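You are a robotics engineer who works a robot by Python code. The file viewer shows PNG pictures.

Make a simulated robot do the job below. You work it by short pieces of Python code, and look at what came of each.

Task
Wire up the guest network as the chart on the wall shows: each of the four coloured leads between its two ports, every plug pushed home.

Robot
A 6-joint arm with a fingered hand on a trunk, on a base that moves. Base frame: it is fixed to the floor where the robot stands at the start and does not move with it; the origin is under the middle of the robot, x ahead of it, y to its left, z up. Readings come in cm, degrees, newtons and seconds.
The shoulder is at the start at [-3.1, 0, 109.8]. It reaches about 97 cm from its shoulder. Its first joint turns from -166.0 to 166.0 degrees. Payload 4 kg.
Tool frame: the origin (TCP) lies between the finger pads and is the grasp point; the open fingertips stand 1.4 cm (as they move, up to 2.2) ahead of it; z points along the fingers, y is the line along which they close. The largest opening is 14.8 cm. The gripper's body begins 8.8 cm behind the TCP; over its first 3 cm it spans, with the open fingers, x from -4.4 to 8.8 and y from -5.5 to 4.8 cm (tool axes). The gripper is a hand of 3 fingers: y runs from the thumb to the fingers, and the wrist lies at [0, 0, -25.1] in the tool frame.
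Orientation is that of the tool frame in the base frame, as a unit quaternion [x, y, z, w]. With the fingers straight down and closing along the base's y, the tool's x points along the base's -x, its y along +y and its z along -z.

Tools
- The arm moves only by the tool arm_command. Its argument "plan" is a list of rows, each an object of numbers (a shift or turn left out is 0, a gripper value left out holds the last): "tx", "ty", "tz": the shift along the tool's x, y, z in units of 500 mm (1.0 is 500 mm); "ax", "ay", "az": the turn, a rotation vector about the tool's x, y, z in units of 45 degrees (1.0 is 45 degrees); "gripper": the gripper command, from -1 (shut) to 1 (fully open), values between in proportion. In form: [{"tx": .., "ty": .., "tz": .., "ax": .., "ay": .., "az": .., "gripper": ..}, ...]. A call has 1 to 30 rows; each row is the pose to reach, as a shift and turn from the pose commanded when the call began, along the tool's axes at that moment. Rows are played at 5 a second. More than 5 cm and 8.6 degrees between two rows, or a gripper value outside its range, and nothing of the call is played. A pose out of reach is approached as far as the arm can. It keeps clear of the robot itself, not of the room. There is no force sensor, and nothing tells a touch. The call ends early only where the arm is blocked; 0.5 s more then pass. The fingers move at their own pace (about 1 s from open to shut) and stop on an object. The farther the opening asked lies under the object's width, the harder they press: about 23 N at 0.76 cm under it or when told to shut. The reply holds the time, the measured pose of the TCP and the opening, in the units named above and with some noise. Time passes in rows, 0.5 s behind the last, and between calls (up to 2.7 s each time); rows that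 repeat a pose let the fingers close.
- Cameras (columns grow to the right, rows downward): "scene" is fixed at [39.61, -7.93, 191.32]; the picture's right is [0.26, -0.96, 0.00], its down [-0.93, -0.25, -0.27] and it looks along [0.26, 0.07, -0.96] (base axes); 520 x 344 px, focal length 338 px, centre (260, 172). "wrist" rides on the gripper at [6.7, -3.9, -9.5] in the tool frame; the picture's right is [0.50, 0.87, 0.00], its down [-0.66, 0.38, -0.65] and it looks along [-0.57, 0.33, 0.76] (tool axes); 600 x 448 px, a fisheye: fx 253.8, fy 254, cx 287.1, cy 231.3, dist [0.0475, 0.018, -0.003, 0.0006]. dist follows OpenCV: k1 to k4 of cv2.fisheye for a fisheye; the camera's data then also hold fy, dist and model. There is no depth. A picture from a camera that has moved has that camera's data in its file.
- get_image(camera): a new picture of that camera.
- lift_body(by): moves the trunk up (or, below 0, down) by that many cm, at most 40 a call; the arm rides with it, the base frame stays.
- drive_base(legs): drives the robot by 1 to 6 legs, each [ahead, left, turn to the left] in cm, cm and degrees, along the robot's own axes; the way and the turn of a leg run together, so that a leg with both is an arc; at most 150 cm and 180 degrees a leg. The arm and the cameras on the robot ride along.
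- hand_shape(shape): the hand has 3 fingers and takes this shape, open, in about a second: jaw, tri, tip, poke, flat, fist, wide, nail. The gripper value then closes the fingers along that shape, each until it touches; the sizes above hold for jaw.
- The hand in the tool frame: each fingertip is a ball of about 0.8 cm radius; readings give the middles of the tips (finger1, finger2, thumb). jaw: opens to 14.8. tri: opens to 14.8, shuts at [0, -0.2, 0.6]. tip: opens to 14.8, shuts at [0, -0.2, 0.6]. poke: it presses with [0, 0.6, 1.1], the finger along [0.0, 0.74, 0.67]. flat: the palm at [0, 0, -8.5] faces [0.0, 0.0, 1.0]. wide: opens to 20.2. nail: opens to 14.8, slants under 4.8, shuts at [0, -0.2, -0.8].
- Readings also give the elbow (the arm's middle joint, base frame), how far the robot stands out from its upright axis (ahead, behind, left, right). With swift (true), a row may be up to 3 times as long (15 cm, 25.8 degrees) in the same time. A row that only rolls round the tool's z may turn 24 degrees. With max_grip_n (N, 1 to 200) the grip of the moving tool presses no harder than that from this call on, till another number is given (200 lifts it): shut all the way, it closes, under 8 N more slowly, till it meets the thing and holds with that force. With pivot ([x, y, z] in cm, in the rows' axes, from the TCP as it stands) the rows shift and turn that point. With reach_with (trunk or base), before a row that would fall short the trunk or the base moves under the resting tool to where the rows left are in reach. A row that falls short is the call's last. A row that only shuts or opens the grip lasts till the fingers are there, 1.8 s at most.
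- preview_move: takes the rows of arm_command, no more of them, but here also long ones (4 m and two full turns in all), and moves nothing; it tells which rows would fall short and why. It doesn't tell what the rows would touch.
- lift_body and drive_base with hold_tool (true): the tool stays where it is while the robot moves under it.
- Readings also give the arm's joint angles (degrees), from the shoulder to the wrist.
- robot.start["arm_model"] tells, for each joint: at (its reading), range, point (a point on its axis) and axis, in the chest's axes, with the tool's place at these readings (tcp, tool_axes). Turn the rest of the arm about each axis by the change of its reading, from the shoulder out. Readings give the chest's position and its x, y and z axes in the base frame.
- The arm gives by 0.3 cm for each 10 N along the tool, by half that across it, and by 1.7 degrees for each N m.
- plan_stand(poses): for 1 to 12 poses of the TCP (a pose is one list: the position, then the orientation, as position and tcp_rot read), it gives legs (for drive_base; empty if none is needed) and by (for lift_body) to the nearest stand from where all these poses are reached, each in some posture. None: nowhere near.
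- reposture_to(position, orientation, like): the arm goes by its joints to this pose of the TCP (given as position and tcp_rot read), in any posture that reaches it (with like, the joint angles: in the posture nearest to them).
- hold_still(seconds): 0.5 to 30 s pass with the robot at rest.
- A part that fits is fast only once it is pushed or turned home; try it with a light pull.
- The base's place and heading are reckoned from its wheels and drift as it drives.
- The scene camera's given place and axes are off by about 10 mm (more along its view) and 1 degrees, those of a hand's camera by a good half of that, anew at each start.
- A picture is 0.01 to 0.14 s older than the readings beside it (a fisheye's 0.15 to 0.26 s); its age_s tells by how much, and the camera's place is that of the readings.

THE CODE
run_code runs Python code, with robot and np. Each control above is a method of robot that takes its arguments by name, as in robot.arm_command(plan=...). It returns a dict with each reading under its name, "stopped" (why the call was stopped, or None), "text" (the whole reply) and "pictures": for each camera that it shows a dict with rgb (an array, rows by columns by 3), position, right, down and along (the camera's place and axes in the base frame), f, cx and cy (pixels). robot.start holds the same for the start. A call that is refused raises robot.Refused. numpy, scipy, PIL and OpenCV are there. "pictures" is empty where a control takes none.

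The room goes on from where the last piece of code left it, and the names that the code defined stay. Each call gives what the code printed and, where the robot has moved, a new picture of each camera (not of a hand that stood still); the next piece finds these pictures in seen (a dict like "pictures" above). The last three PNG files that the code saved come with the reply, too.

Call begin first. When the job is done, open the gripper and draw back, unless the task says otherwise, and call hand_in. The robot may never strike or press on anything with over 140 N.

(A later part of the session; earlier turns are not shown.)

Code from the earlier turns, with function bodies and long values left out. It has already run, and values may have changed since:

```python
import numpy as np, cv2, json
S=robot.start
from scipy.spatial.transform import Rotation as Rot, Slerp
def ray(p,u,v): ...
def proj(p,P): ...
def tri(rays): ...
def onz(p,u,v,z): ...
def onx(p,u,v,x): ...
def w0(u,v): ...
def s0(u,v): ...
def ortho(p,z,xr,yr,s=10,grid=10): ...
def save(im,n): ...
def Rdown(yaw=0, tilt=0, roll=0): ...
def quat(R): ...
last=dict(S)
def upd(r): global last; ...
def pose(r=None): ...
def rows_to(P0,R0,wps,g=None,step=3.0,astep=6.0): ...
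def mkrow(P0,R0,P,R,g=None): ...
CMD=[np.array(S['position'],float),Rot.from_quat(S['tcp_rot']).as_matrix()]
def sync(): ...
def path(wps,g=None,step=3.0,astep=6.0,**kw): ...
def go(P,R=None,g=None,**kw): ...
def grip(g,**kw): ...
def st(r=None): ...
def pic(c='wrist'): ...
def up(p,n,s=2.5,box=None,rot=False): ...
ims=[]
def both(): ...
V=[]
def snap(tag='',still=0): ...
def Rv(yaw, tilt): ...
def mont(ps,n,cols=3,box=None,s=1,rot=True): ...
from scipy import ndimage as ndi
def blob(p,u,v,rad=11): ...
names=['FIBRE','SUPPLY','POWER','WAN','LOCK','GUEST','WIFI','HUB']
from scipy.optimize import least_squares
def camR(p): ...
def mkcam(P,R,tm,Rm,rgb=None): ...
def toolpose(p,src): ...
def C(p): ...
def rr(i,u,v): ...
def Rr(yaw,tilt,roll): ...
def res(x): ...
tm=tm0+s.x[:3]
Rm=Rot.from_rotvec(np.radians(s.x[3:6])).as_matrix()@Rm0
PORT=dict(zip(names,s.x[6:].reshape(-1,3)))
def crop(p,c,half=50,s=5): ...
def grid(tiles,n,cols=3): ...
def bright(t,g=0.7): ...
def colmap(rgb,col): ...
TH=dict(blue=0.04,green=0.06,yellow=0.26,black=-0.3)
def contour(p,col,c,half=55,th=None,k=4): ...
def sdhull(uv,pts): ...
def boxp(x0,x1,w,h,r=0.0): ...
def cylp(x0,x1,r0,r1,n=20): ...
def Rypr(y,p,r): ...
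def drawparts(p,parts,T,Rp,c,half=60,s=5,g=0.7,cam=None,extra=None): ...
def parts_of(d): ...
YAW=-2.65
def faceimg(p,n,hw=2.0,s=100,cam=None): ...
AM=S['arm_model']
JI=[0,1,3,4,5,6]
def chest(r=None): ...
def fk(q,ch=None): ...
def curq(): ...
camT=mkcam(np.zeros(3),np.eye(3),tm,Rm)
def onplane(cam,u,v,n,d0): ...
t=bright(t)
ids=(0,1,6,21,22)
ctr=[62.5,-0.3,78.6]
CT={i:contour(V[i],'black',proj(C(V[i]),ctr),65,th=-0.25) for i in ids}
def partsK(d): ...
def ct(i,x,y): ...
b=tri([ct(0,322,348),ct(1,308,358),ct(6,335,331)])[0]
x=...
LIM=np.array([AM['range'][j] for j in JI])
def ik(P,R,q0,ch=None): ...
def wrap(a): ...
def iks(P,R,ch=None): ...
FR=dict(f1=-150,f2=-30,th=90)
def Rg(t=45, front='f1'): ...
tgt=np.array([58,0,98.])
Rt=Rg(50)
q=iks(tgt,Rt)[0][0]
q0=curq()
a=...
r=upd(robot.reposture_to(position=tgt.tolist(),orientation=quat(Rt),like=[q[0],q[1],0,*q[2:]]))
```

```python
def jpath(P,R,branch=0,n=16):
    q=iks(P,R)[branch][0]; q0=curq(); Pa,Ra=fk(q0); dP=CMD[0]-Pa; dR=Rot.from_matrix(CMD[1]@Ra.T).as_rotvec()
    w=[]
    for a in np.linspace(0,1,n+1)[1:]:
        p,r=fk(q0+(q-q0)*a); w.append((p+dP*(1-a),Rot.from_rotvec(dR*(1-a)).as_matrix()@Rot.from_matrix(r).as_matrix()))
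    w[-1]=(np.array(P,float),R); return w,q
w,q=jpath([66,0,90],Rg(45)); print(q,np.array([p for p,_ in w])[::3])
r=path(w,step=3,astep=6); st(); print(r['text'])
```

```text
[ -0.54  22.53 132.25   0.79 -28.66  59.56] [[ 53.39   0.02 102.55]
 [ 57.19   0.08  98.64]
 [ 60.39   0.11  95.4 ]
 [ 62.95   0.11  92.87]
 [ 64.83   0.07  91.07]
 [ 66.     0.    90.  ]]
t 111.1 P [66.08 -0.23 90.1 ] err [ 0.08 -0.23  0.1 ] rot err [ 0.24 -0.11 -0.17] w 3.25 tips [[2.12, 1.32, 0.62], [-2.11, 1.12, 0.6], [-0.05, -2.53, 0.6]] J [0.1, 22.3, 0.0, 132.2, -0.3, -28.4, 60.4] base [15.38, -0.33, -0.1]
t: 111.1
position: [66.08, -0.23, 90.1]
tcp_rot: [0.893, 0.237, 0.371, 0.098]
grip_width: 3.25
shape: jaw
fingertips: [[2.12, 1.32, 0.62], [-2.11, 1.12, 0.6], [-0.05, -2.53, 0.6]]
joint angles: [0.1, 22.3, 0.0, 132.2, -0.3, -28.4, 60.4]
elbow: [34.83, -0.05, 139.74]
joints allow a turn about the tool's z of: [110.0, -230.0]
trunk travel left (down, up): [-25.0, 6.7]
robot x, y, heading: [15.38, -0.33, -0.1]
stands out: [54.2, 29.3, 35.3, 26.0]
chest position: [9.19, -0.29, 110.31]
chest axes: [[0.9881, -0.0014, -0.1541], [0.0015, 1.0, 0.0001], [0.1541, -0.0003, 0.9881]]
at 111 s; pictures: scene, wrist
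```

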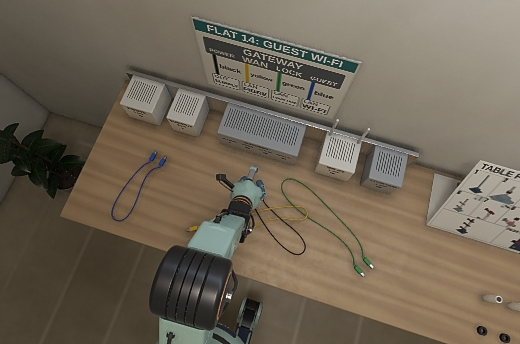

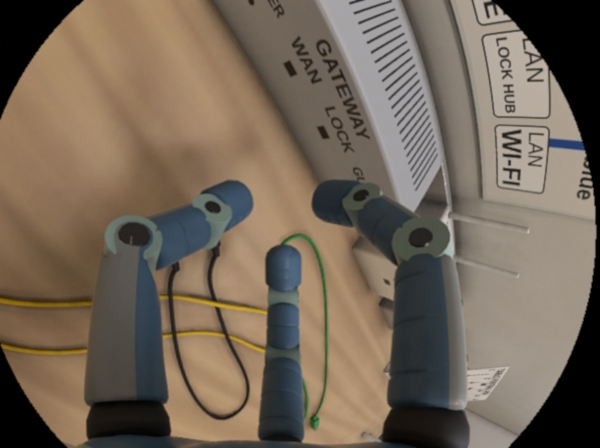

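```python
def tp(p):
    C(p); return p['toolP'],p['toolR']
def shift(a,b,box):
    x0,y0,x1,y1=box
    A=colmap(a['rgb'],'blue')[y0:y1,x0:x1]; B=colmap(b['rgb'],'blue')[y0:y1,x0:x1]
    A=np.clip((A+0.06)/0.1,0,1);B=np.clip((B+0.06)/0.1,0,1)
    return A.sum(),B.sum(),np.array(ndi.center_of_mass(B))[::-1]-np.array(ndi.center_of_mass(A))[::-1]
go([66,15,84],Rg(45)); go([66,15,81],step=1); ref=snap('touch',0.5)
for z in np.arange(80.7,79.55,-0.15):
    r=go([66,15,z]); p=snap('touch')
    tips=np.array(r['fingertips']); Pt,Rt=tp(p)
    print('%.2f'%z,r['position'][2],Pt-CMD[0],np.degrees(Rot.from_matrix(Rt@CMD[1].T).as_rotvec()),r['fingertips'],shift(ref,p,(222,170,262,230))[2],shift(ref,p,(260,235,305,285))[2])
    if r['stopped']: break
p2=p
go([66,15,83],step=1)
grid([bright(crop(q,(283,220),90,4)) for q in(ref,p2)],'a.png',2)
```

```text
80.70 80.95 [ 0.2  -0.25  0.28] [ 0.19 -0.02 -0.07] [[2.12, 1.32, 0.62], [-2.11, 1.12, 0.6], [-0.05, -2.53, 0.6]] [-0.01 -0.02] [ 0.01 -0.01]
80.55 80.74 [ 0.17 -0.19  0.2 ] [ 0.13  0.   -0.11] [[2.12, 1.32, 0.62], [-2.11, 1.12, 0.6], [-0.05, -2.53, 0.6]] [ 0.04 -0.04] [0.04 0.02]
80.40 80.57 [ 0.37 -0.11  0.24] [ 0.23 -0.   -0.09] [[2.12, 1.32, 0.62], [-2.11, 1.12, 0.6], [-0.05, -2.53, 0.6]] [ 0.06 -0.06] [ 0.03 -0.02]
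80.25 80.31 [ 0.16 -0.16  0.19] [ 0.14  0.07 -0.13] [[2.12, 1.32, 0.62], [-2.11, 1.12, 0.6], [-0.05, -2.53, 0.6]] [ 0.05 -0.  ] [-0.02 -0.03]
80.10 80.29 [ 0.23 -0.08  0.4 ] [ 0.16 -0.09 -0.17] [[2.12, 1.32, 0.62], [-2.11, 1.12, 0.6], [-0.05, -2.53, 0.6]] [ 0.07 -0.05] [-0.   -0.03]
79.95 80.27 [ 0.23 -0.06  0.52] [ 0.19 -0.1  -0.17] [[2.12, 1.32, 0.62], [-2.11, 1.12, 0.6], [0.01, -2.39, 0.58]] [0.33 0.17] [-0.02 -0.05]
79.80 80.19 [0.24 0.07 0.56] [ 0.47 -0.13  0.02] [[2.12, 1.32, 0.62], [-2.11, 1.12, 0.6], [0.03, -2.29, 0.53]] [0.75 0.68] [-0.01 -0.05]
79.65 80.14 [0.24 0.11 0.67] [ 0.53 -0.17  0.04] [[2.12, 1.32, 0.62], [-2.11, 1.12, 0.6], [0.03, -2.29, 0.53]] [2.16 2.36] [ 1.03 -0.02]
at 119 s; pictures: scene, wrist, a.png
```

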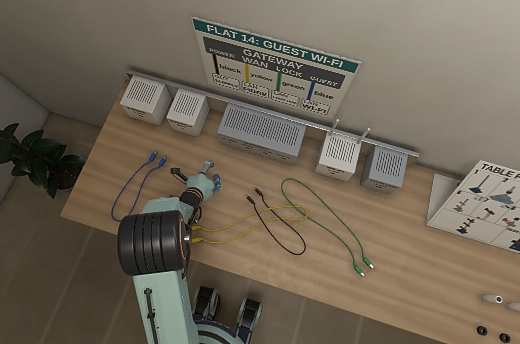

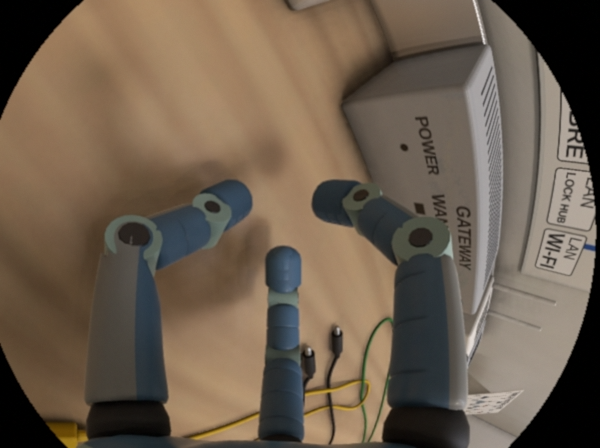

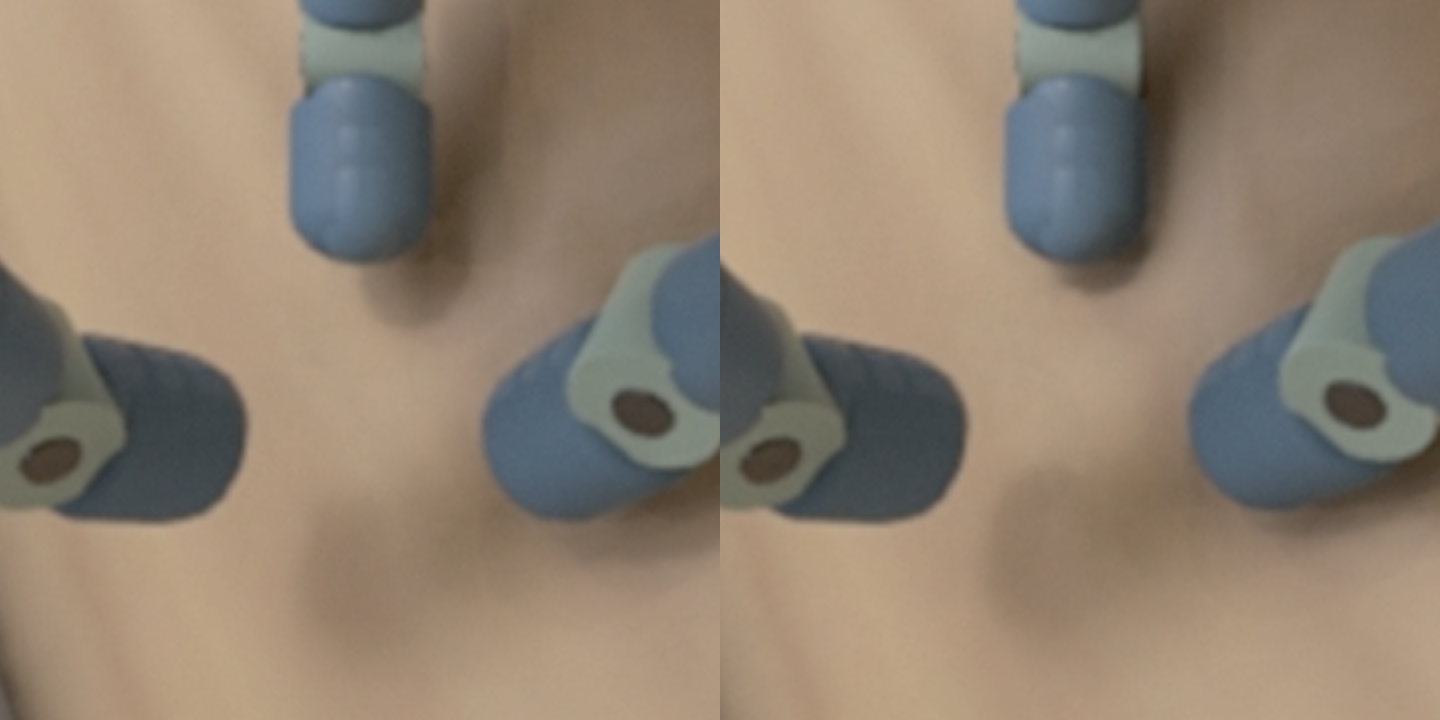

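```python
g1=onz(C(V[4]),599-475,447-349,78.65); g2=onz(C(V[4]),599-484,447-389,78.65); print(g1,g2)
def chk(w):
    q=curq(); out=[]
    for P,R in rows_to(CMD[0],CMD[1],w,step=3,astep=8):
        q,e=ik(P,R,q); out.append(q)
    out=np.array(out); ok=((out>LIM[:,0]+2)&(out<LIM[:,1]-2)).all() and np.abs(out[:,4]).min()>8
    if not ok: print('CHK FAIL',out.min(0),out.max(0),np.abs(out[:,4]).min())
    return ok
def safe(w,**kw):
    w=[(np.array(P,float),R) for P,R in w]
    assert chk(w)
    r=path(w,**kw); assert not r['stopped']; return r
gc=(g1+g2)/2
safe([([66,10,88],Rg(45)),([62,-25,88],Rypr(-30,0,0)@Rg(45)),(gc+[0,0,7],Rypr(-70,0,0)@Rg(45))],g=0,step=4,astep=7); st(); a=snap('g',0.5)
safe([(gc+[0,0,6],Rypr(-120,0,0)@Rg(45))],step=4,astep=7); st(); b=snap('g',0.5)
safe([(gc+[2,0,6],Rypr(-150,0,0)@Rg(35))],step=4,astep=7); st(); c=snap('g',0.5)
GV=[a,b,c]; grid([bright(crop(q,proj(C(q),gc),75,4)) for q in GV],'a.png')
```

```text
[ 51.31 -43.    78.65] [ 48.22 -40.38  78.65]
t 123.2 P [ 50.05 -41.89  85.88] err [ 0.28 -0.2   0.23] rot err [0.38 0.01 0.08] w 7.34 tips [[3.93, 2.38, 0.64], [-3.89, 2.19, 0.65], [-0.05, -4.44, 0.61]] J [37.9, 33.8, 0.0, 123.0, 40.0, -28.3, 51.4] base [15.38, -0.33, -0.1]
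t 125.6 P [ 49.7  -41.71  84.8 ] err [-0.07 -0.02  0.15] rot err [ 0.04  0.11 -0.05] w 7.34 tips [[3.93, 2.38, 0.64], [-3.89, 2.19, 0.65], [-0.05, -4.44, 0.61]] J [29.1, 44.4, 0.0, 95.8, 122.7, -50.6, 16.3] base [15.38, -0.33, -0.1]
t 127.6 P [ 51.92 -41.79  84.8 ] err [ 0.15 -0.1   0.15] rot err [-0.03 -0.1  -0.23] w 7.34 tips [[3.93, 2.38, 0.64], [-3.89, 2.19, 0.65], [-0.05, -4.44, 0.61]] J [33.3, 52.0, 0.0, 72.5, 151.7, -67.4, 12.0] base [15.38, -0.33, -0.1]
at 128 s; pictures: scene, wrist, a.png
```

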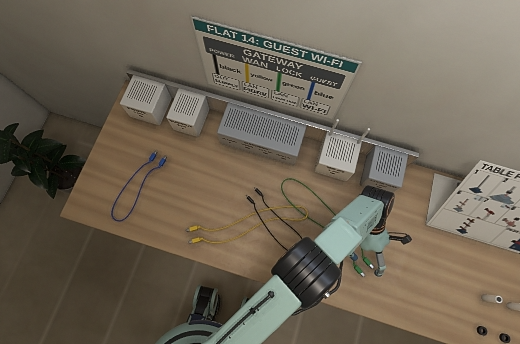

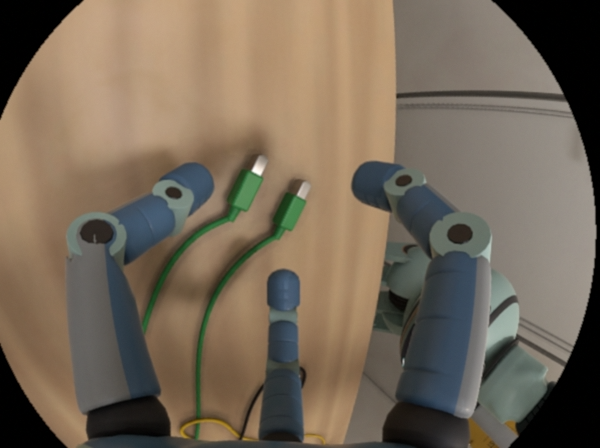

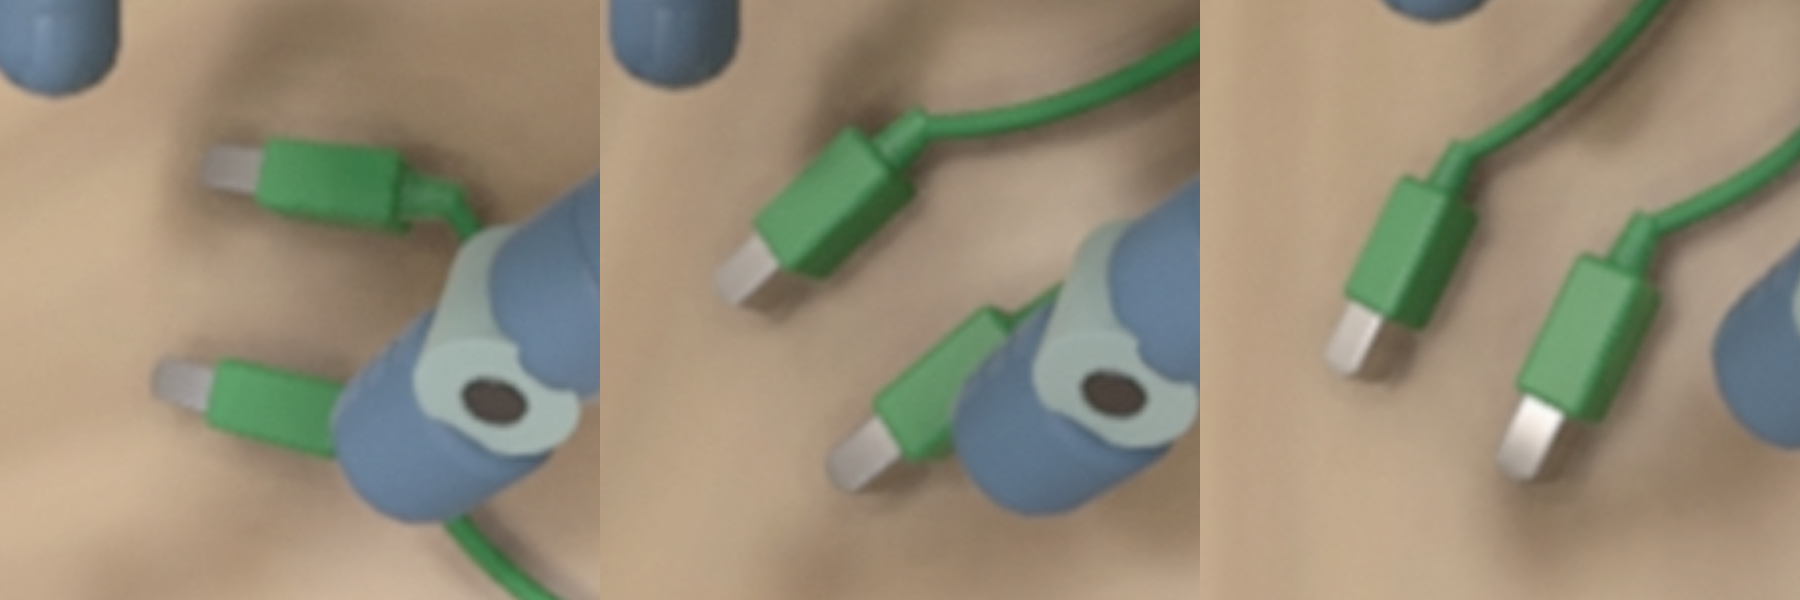

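```python
def fingermask(p):
    f=p['rgb'].astype(float); r,g,b=f[...,0],f[...,1],f[...,2]; s=r+g+b+30
    m=((b-r)/s>0.035)&((b-g)/s>-0.01)&((b-g)/s<0.085)
    return ndi.binary_dilation(ndi.binary_opening(m,iterations=2),iterations=3)
def cont2(p,col,c,half=55,th=None):
    pts=contour(p,col,c,half,th); m=fingermask(p); ij=np.round(pts).astype(int)
    return pts[~m[ij[:,1].clip(0,447),ij[:,0].clip(0,599)]]
def fitmulti(views,col,x0,dims,freed=True,thrs=(8,4,2,1.5),half=60,th=None,pf=parts_of,prior=None):
    CT=[cont2(p,col,proj(C(p),x0[:3]),half,th) for p in views]; x=np.array([*x0,*dims],float); x00=x.copy()
    w=np.array(prior if prior is not None else [0,0,0,0,0.3,0.3]+[0 if freed else 1000]*len(dims))
    def sd(x,k): return np.min([sdhull(proj(C(views[k]),x[:3]+q@Rypr(*x[3:6]).T),CT[k]) for q in pf(x[6:])],0)
    for thr in thrs:
        sel=[np.abs(sd(x,k))<thr for k in range(len(views))]
        s=least_squares(lambda x:np.concatenate([sd(x,k)[m] for k,m in enumerate(sel)]+[w*(x-x00)]),x,loss='soft_l1',f_scale=0.5,x_scale=[.1,.1,.1,2,2,2]+[.1]*len(dims),max_nfev=12); x=s.x
    return x,np.sqrt(np.mean(s.fun**2)),CT
res_=[]
for g,y in((g1,-120),(g2,-120)):
    x,e,CT=fitmulti(GV,'green',[*g,y,0,0],[2.55,1.3,1.3]); print(x,e); res_.append(x)
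grid([drawparts(p,[x[:3]+q@Rypr(*x[3:6]).T for x in res_ for q in parts_of(x[6:])+[boxp(x[6]/2,x[6]/2+1.2,0.8,1.17)]],np.zeros(3),np.eye(3),proj(C(p),gc),75,4,extra=CT[k]) for k,p in enumerate(GV)],'a.png')
GX=res_
yc=np.array([45.7,14.5,78.7])
grid([bright(crop(V[i],proj(C(V[i]),yc),50,6)) for i in (5,16,17,18)],'b.png',4)
```

```text
[  51.33  -42.76   78.69 -126.61   -0.37   -2.85    2.51    1.21    1.57] 0.33782725457893203
[  48.09  -40.33   78.65 -127.03    1.02   -0.95    2.64    1.2     1.42] 0.5662316253548937
at 128 s; pictures: a.png
```

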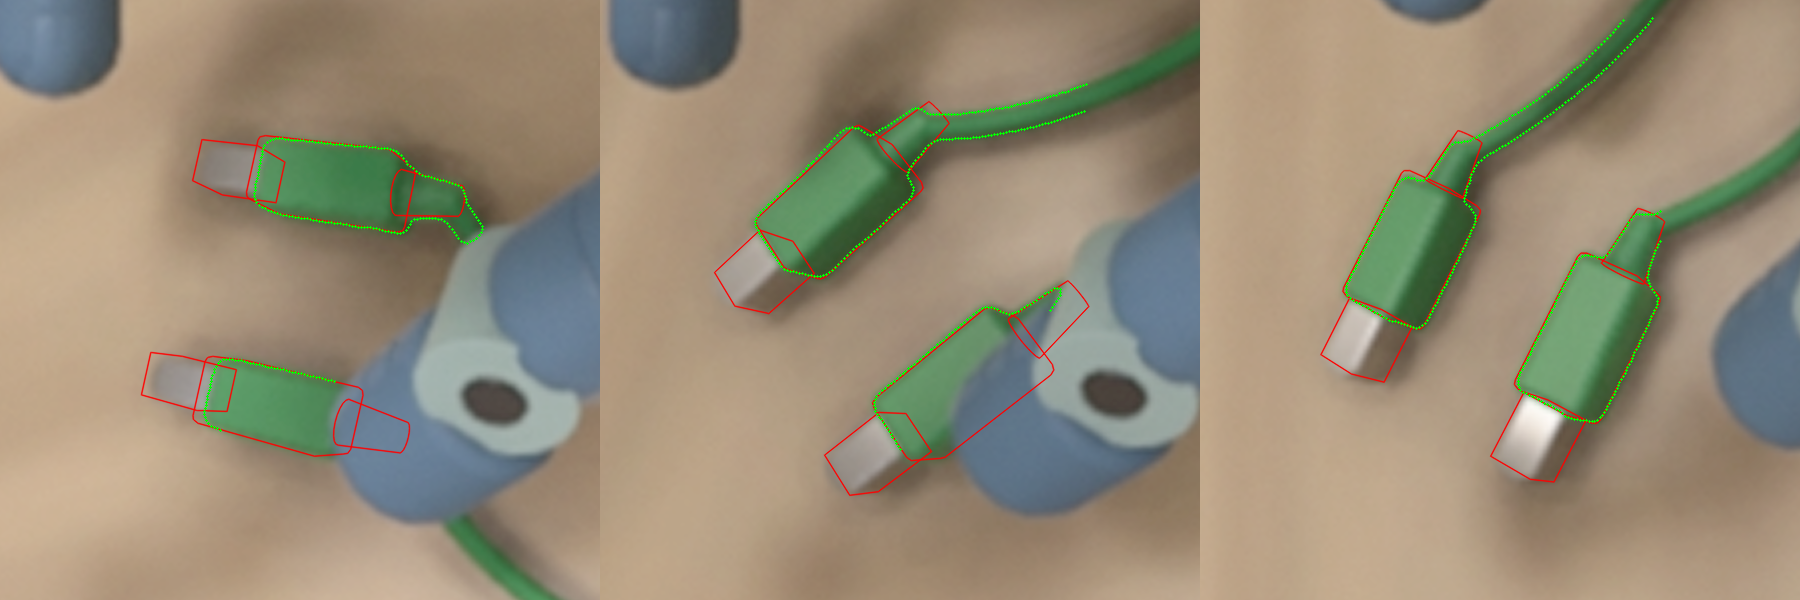

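```python
ZT=78.0
def cur():
    p=snap('cur'); return p,*tp(p)
def goto(P,R=None,tol=0.05,n=2,**kw):
    # closed loop on the camera's pose data
    P=np.array(P,float); R=CMD[1] if R is None else R
    global OFF
    r=safe([(P-OFF,R)],**kw)
    for i in range(n+1):
        p,Pt,Rt=cur(); e=Pt-P
        OFF=OFF+0.7*((Pt-CMD[0])-OFF)
        if np.abs(e).max()<tol or i==n: break
        go(P-OFF,R)
    return p
OFF=np.array([0.1,-0.1,0.2])
def tipoff(R,r,k):
    d=[np.array([.866,.5,0]),np.array([-.866,.5,0]),np.array([0,-1.,0])][k]
    return R@(d*r+[0,0,0.6])
x=GX[0]; Rp=Rypr(x[3],0,0); Rh=Rp@Rg(45); T=np.array([x[0],x[1],ZT])
grip(-0.2); print(last['fingertips']); rr_=np.hypot(*np.array(last['fingertips'])[:,:2].T).mean(); print(rr_)
def tipP(lat,h,ax=0.0): return T+Rp@np.array([ax,lat,h])-tipoff(Rh,rr_,1)
goto(tipP(-1.75,4),Rh,step=3,astep=7,n=1)
a=goto(tipP(-1.75,1.2),Rh,step=1,n=1); st(); print(OFF)
grid([bright(crop(a,(283,220),120,4))],'a.png',1)
```

```text
[[3.17, 1.94, 0.59], [-3.12, 1.84, 0.5], [-0.02, -3.68, 0.56]]
3.6729085298364565
t 132.2 P [ 51.91 -44.18  80.9 ] err [ 0.09 -0.06  0.16] rot err [-0.22 -0.01  0.  ] w 5.81 tips [[3.17, 1.94, 0.59], [-3.25, 1.87, 0.59], [-0.02, -3.68, 0.56]] J [30.0, 54.3, 0.0, 81.5, 128.6, -56.0, 13.9] base [15.38, -0.33, -0.1]
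[ 0.1  -0.15  0.22]
at 132 s; pictures: scene, wrist, a.png
```

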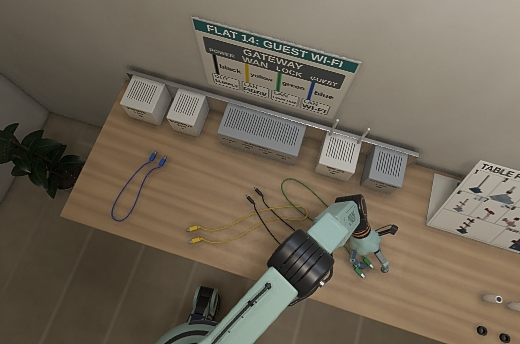

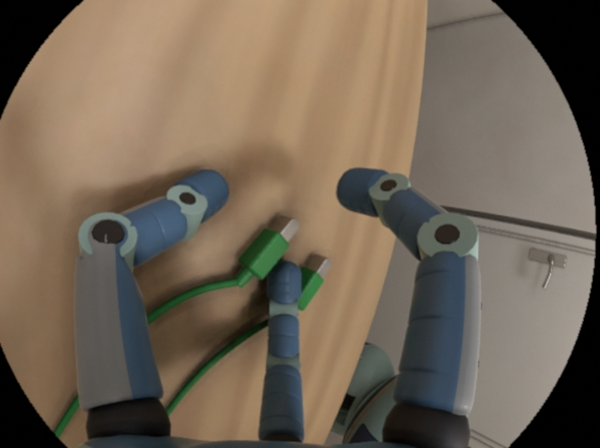

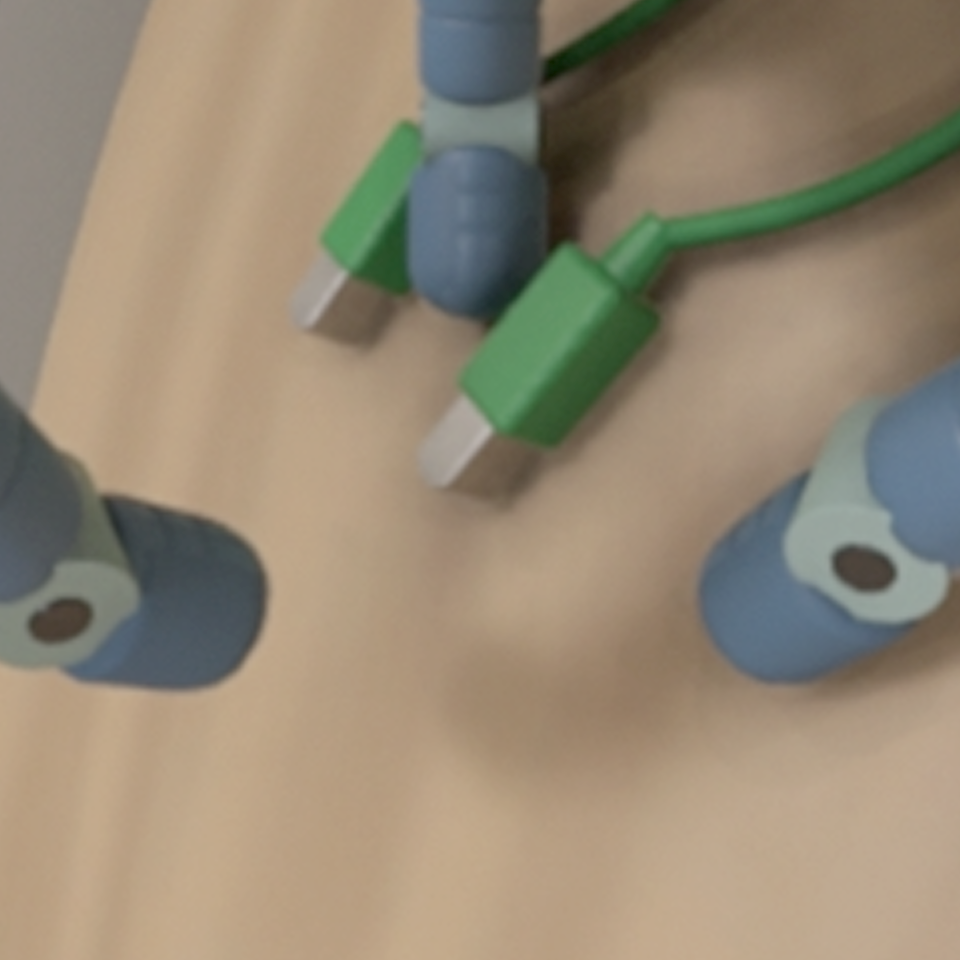

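```python
L=[]
for lat,h in[(-1.45,1.27),(-1.2,1.52),(-0.95,1.74),(-0.6,1.95),(-0.2,2.1),(0.3,2.2)]:
    go(tipP(lat,h)-OFF,Rh,step=0.15); L.append(snap('tip'))
grid([bright(crop(a,(275,235),70,4)) for a in L],'a.png',3)
```

```text
at 138 s; pictures: scene, wrist, a.png
```

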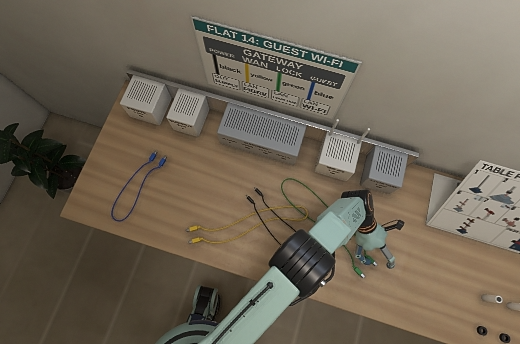

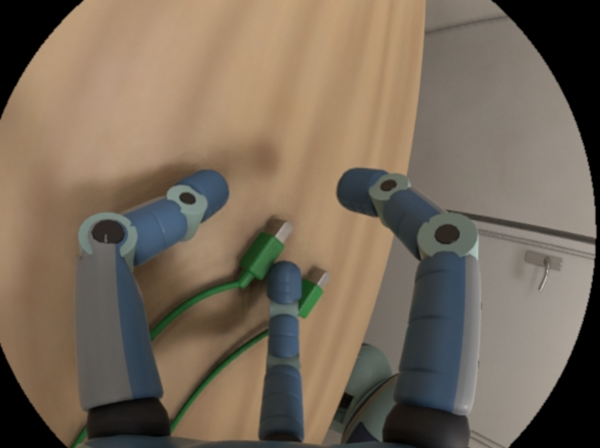

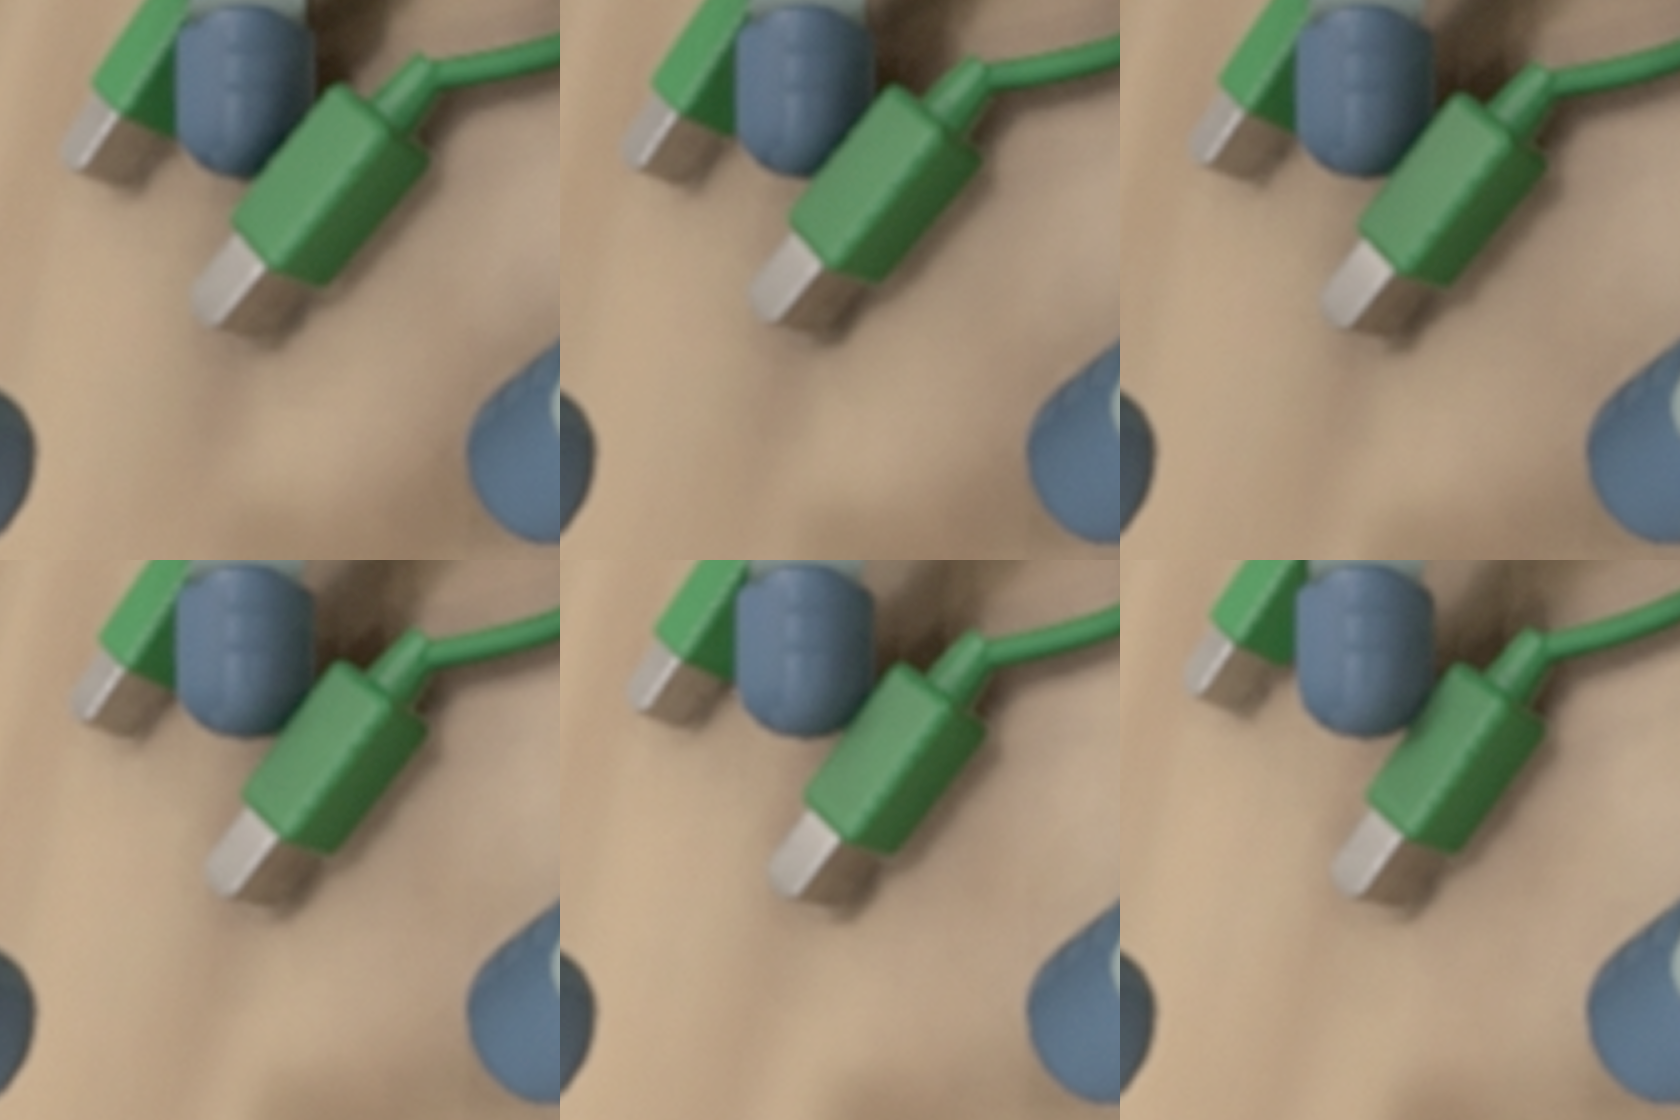

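```python
DIM=[2.56,1.21,1.41]
x=GX[0][:6].copy(); x[2]=78.7; tiles=[]
for p,(lat,h) in zip([a]+L,[(-1.75,1.2),(-1.45,1.27),(-1.2,1.52),(-0.95,1.74),(-0.6,1.95),(-0.2,2.1),(0.3,2.2)]):
    xx,e,CT=fitmulti([p],'green',x,DIM,freed=False,prior=[0,0,10,0,0.2,0.02,1000,1000,1000]); x=xx[:6].copy()
    Pt,Rt=tp(p)
    print(lat,h,'tip',Rp.T@(Pt+tipoff(Rt,rr_,1)-T),'plug',Rp.T@(x[:3]-T),x[3:],round(e,2)); x[2]=78.7
    tiles.append(drawparts(p,parts_of(DIM)+[boxp(1.28,2.48,0.8,1.17)],xx[:3],Rypr(*xx[3:6]),np.array([275,245]),50,5))
grid(tiles[1:],'a.png'); G1=x.copy()
```

```text
-1.75 1.2 tip [-0.02 -1.83  1.25] plug [ 0.01 -0.06  0.84] [-127.27    1.13    2.82] 0.45
-1.45 1.27 tip [ 0.02 -1.42  1.31] plug [-0.17  0.08  0.79] [-127.26    1.03    2.61] 0.41
-1.2 1.52 tip [ 0.08 -1.17  1.52] plug [-0.06  0.18  0.89] [-126.99    1.4    -1.03] 0.49
-0.95 1.74 tip [ 0.08 -0.94  1.77] plug [-0.03  0.39  0.88] [-125.45    1.43   -3.46] 0.51
-0.6 1.95 tip [ 0.03 -0.51  1.98] plug [0.01 0.79 0.89] [-124.16    2.04   -1.02] 0.49
-0.2 2.1 tip [ 0.03 -0.22  2.2 ] plug [0.05 1.01 0.97] [-123.48    2.24   -2.38] 0.52
0.3 2.2 tip [-0.07  0.14  2.15] plug [-0.05  1.28  0.79] [-121.78    2.5    -1.95] 0.44
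at 138 s; pictures: a.png
```

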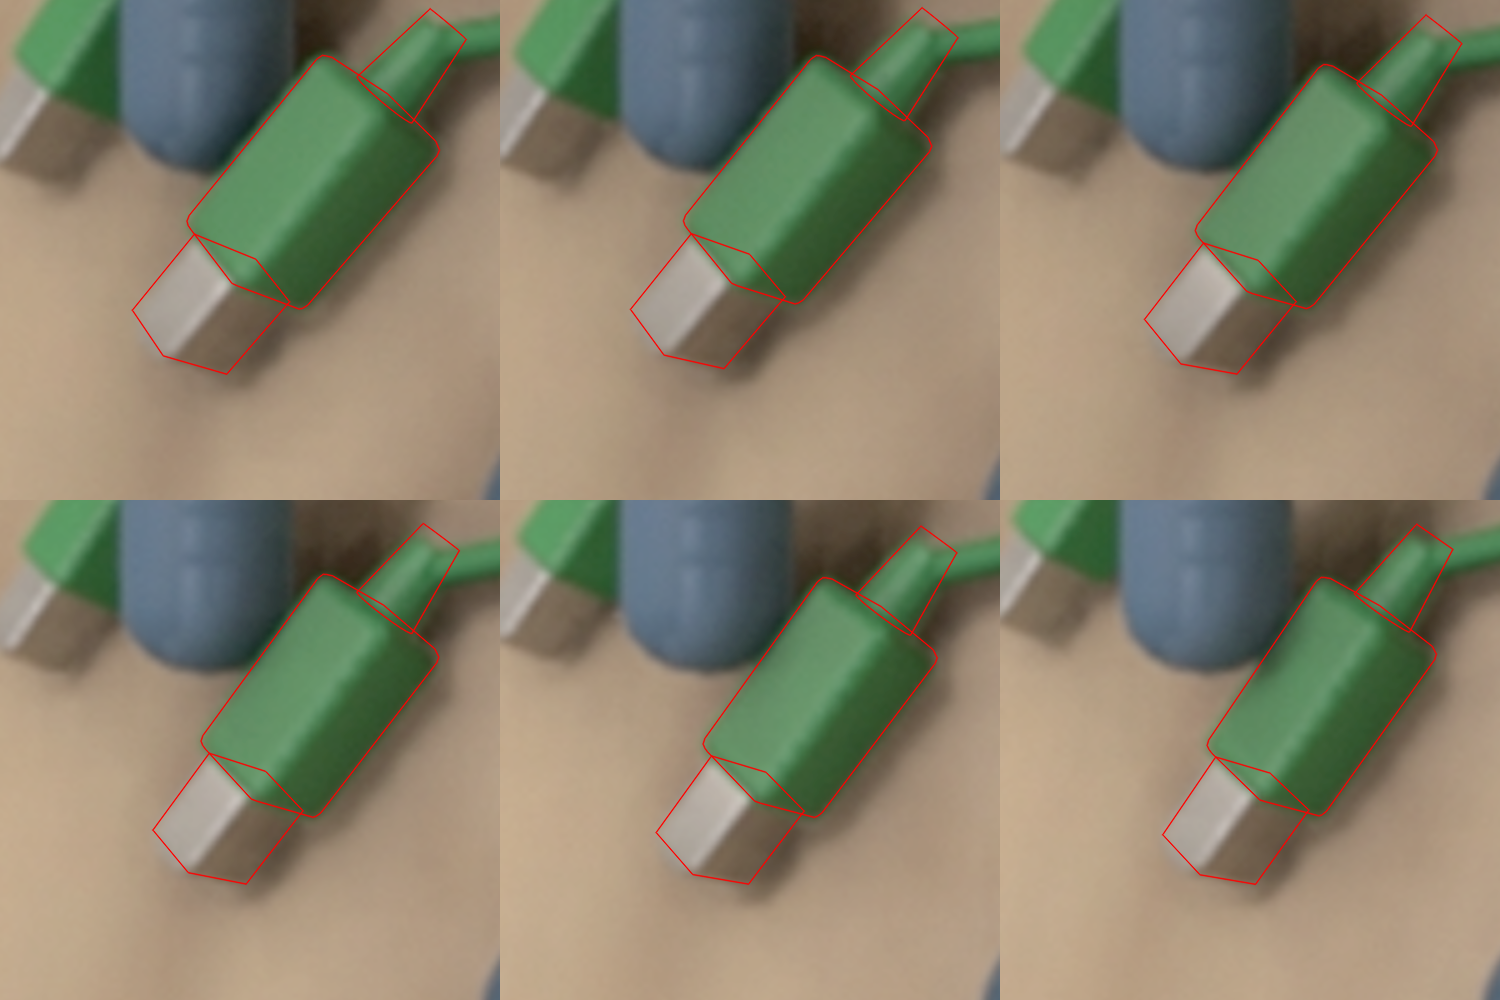

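```python
def setplug(x):
    global T,Rp,Rh
    Rp=Rypr(x[3],0,0); Rh=Rp@Rg(45); T=np.array([x[0],x[1],ZT])
def fit1(p,col,x,z=78.72,wz=30,dims=None,wr=0.02):
    x=np.array(x[:6],float); x[2]=z; x[4]=0
    return fitmulti([p],col,x,dims or DIM,freed=False,prior=[0,0,wz,0,0.5,wr,1000,1000,1000])
go(CMD[0]+[0,0,1.2]); p=snap(); xx,e,_=fit1(p,'green',G1); print(xx,e); setplug(xx)
a=goto(tipP(0.25,2.8),Rh,step=0.5,n=1)
L=[]
for lat,h in[(0.25,2.5),(0.25,2.28),(0.6,2.3),(1.0,2.33),(1.4,2.33),(1.8,2.3)]:
    go(tipP(lat,h)-OFF,Rh,step=0.15); p=snap('tip'); L.append(p); Pt,Rt=tp(p)
    xx,e,_=fit1(p,'green',xx,z=78.72+0.2*np.sin(np.radians(2*abs(xx[5]))),wz=5)
    print(lat,h,'tip',Rp.T@(Pt+tipoff(Rt,rr_,1)-T),'plug',Rp.T@(xx[:3]-T),xx[3:6],round(e,2))
grid([bright(crop(a,(280,260),70,4)) for a in L],'a.png',3)
```

```text
[  52.15  -43.6    78.79 -120.91    1.26    0.01    2.56    1.21    1.41] 0.5362415553808674
0.25 2.5 tip [0.09 0.26 2.44] plug [0.07 0.06 0.51] [-121.26    1.24   -0.31] 0.37
0.25 2.28 tip [-0.07  0.13  2.4 ] plug [-0.06 -0.    0.61] [-121.41    1.9     1.2 ] 0.37
0.6 2.3 tip [-0.01  0.5   2.46] plug [0.02 0.02 0.48] [-121.03    1.27    0.11] 0.36
1.0 2.33 tip [-0.    0.97  2.57] plug [0.   0.11 0.56] [-122.35    2.14   -9.8 ] 0.38
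1.4 2.33 tip [0.04 1.43 2.45] plug [0.13 0.25 0.45] [-122.13    0.62  -21.6 ] 0.49
1.8 2.3 tip [-0.06  1.84  2.29] plug [-0.05 -1.02  0.86] [-38.62  -0.5   -3.81] 0.51
at 145 s; pictures: scene, wrist, a.png
```

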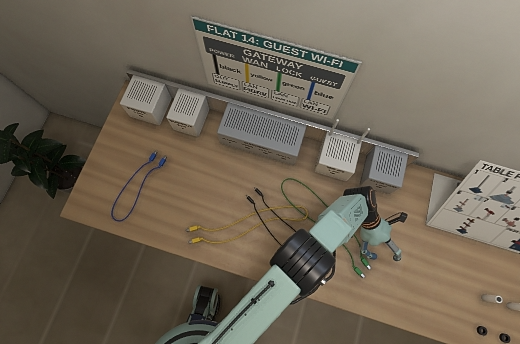

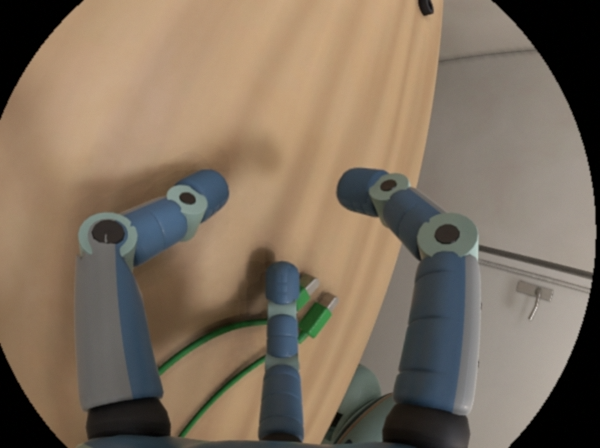

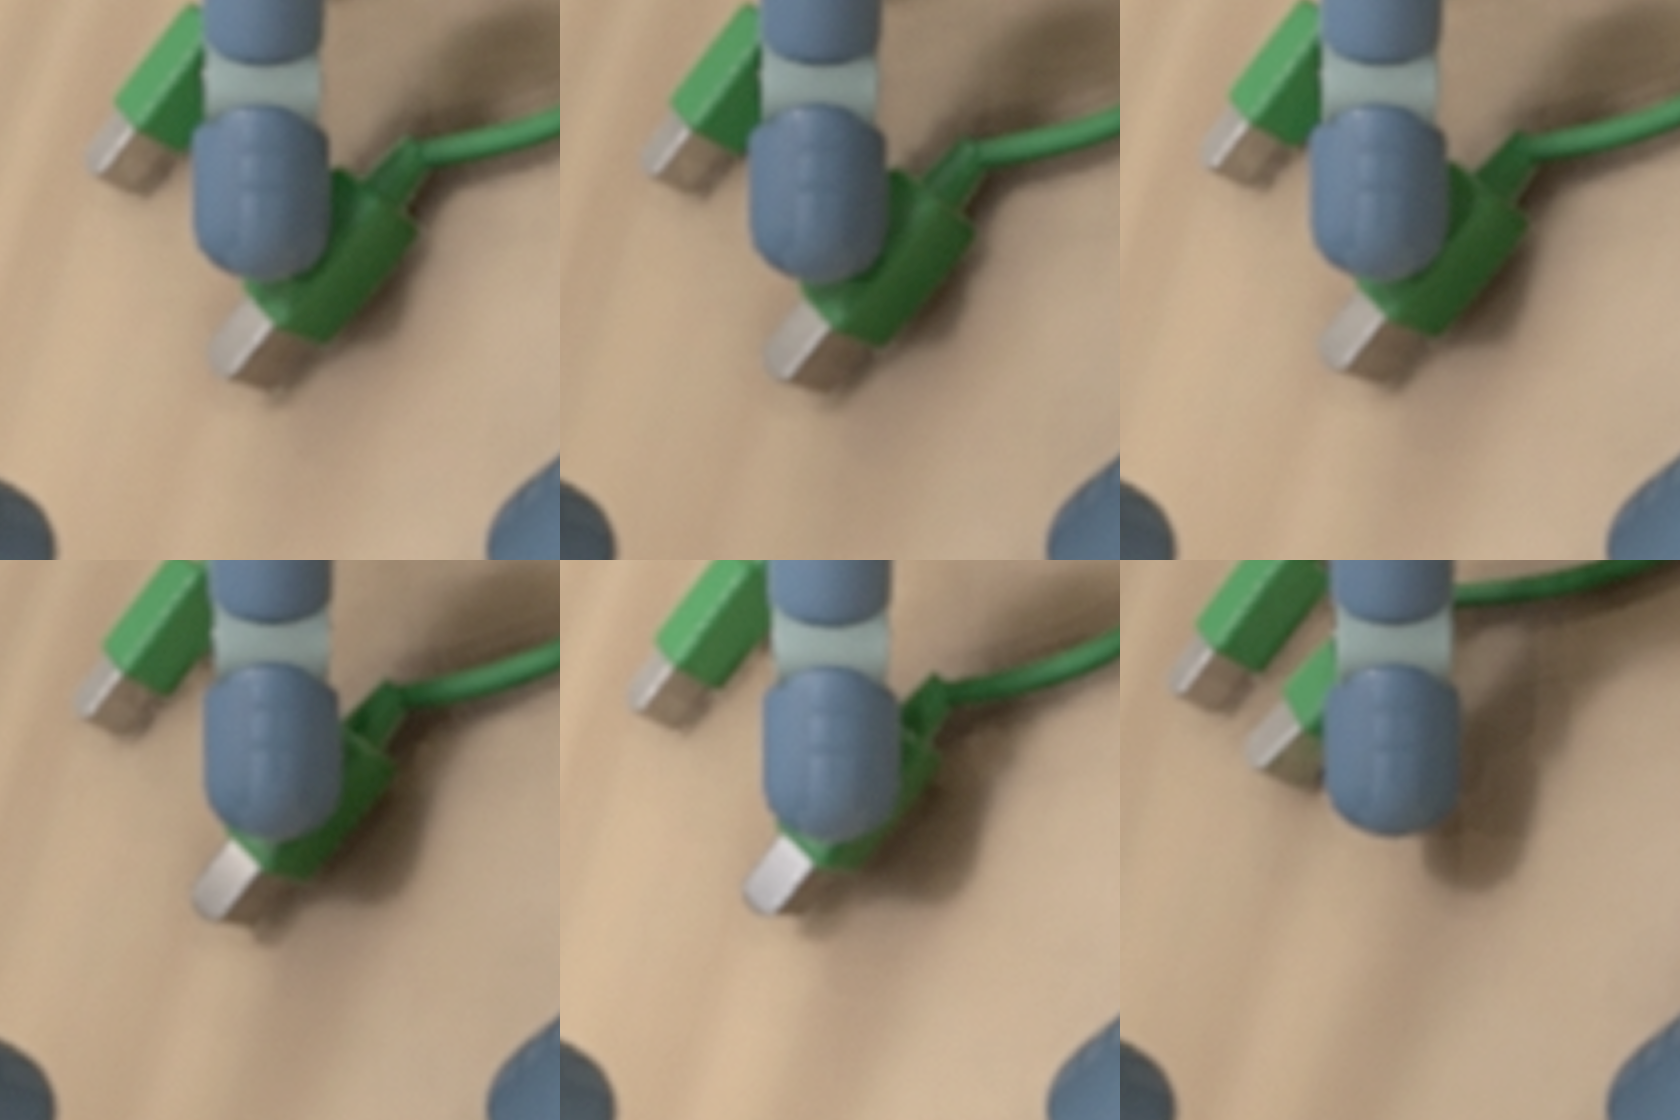

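```python
go(CMD[0]+[0,0,2]); goto(tipP(-3.6,4.0,-0.5),Rh,n=0); p=snap('look',0.5)
up(p,'b.png',2,rot=True)
def findplugs(p,col,z=78.7,near=None,rad=12):
    # rough centres of plug bodies: thick parts of the colour mask
    m=(colmap(p['rgb'],col)>TH[col])&~fingermask(p) if col!='blue' else (colmap(p['rgb'],col)>0.15)
    d=ndi.distance_transform_edt(m); L,n=ndi.label(d>5.0); out=[]
    for i in range(1,n+1):
        v,u=np.nonzero(L==i)
        if len(u)<25: continue
        Q=np.array([onz(C(p),a,b,z) for a,b in zip(u,v)]); c=Q.mean(0)
        if near is not None and np.linalg.norm((c-near)[:2])>rad: continue
        w,U=np.linalg.eigh(np.cov(Q[:,:2].T)); out.append((c,np.degrees(np.arctan2(U[1,1],U[0,1])),len(u)))
    return out
F=findplugs(p,'green'); print(F)
tiles=[]
for c,y,_ in F:
    xx,e,CT=fit1(p,'green',[*c,-124,0,0]); print(xx,e)
    tiles.append(drawparts(p,parts_of(DIM)+[boxp(1.28,2.48,0.8,1.17)],xx[:3],Rypr(*xx[3:6]),proj(C(p),xx[:3]),50,5))
grid(tiles,'a.png',2)
```

```text
[(array([ 50.99, -41.95,  78.7 ]), np.float64(-135.66551039446952), 563)]
[  50.96  -42.04   78.71 -134.16    1.72    5.5     2.56    1.21    1.41] 0.49307100661706565
at 147 s; pictures: scene, wrist, b.png, a.png
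```

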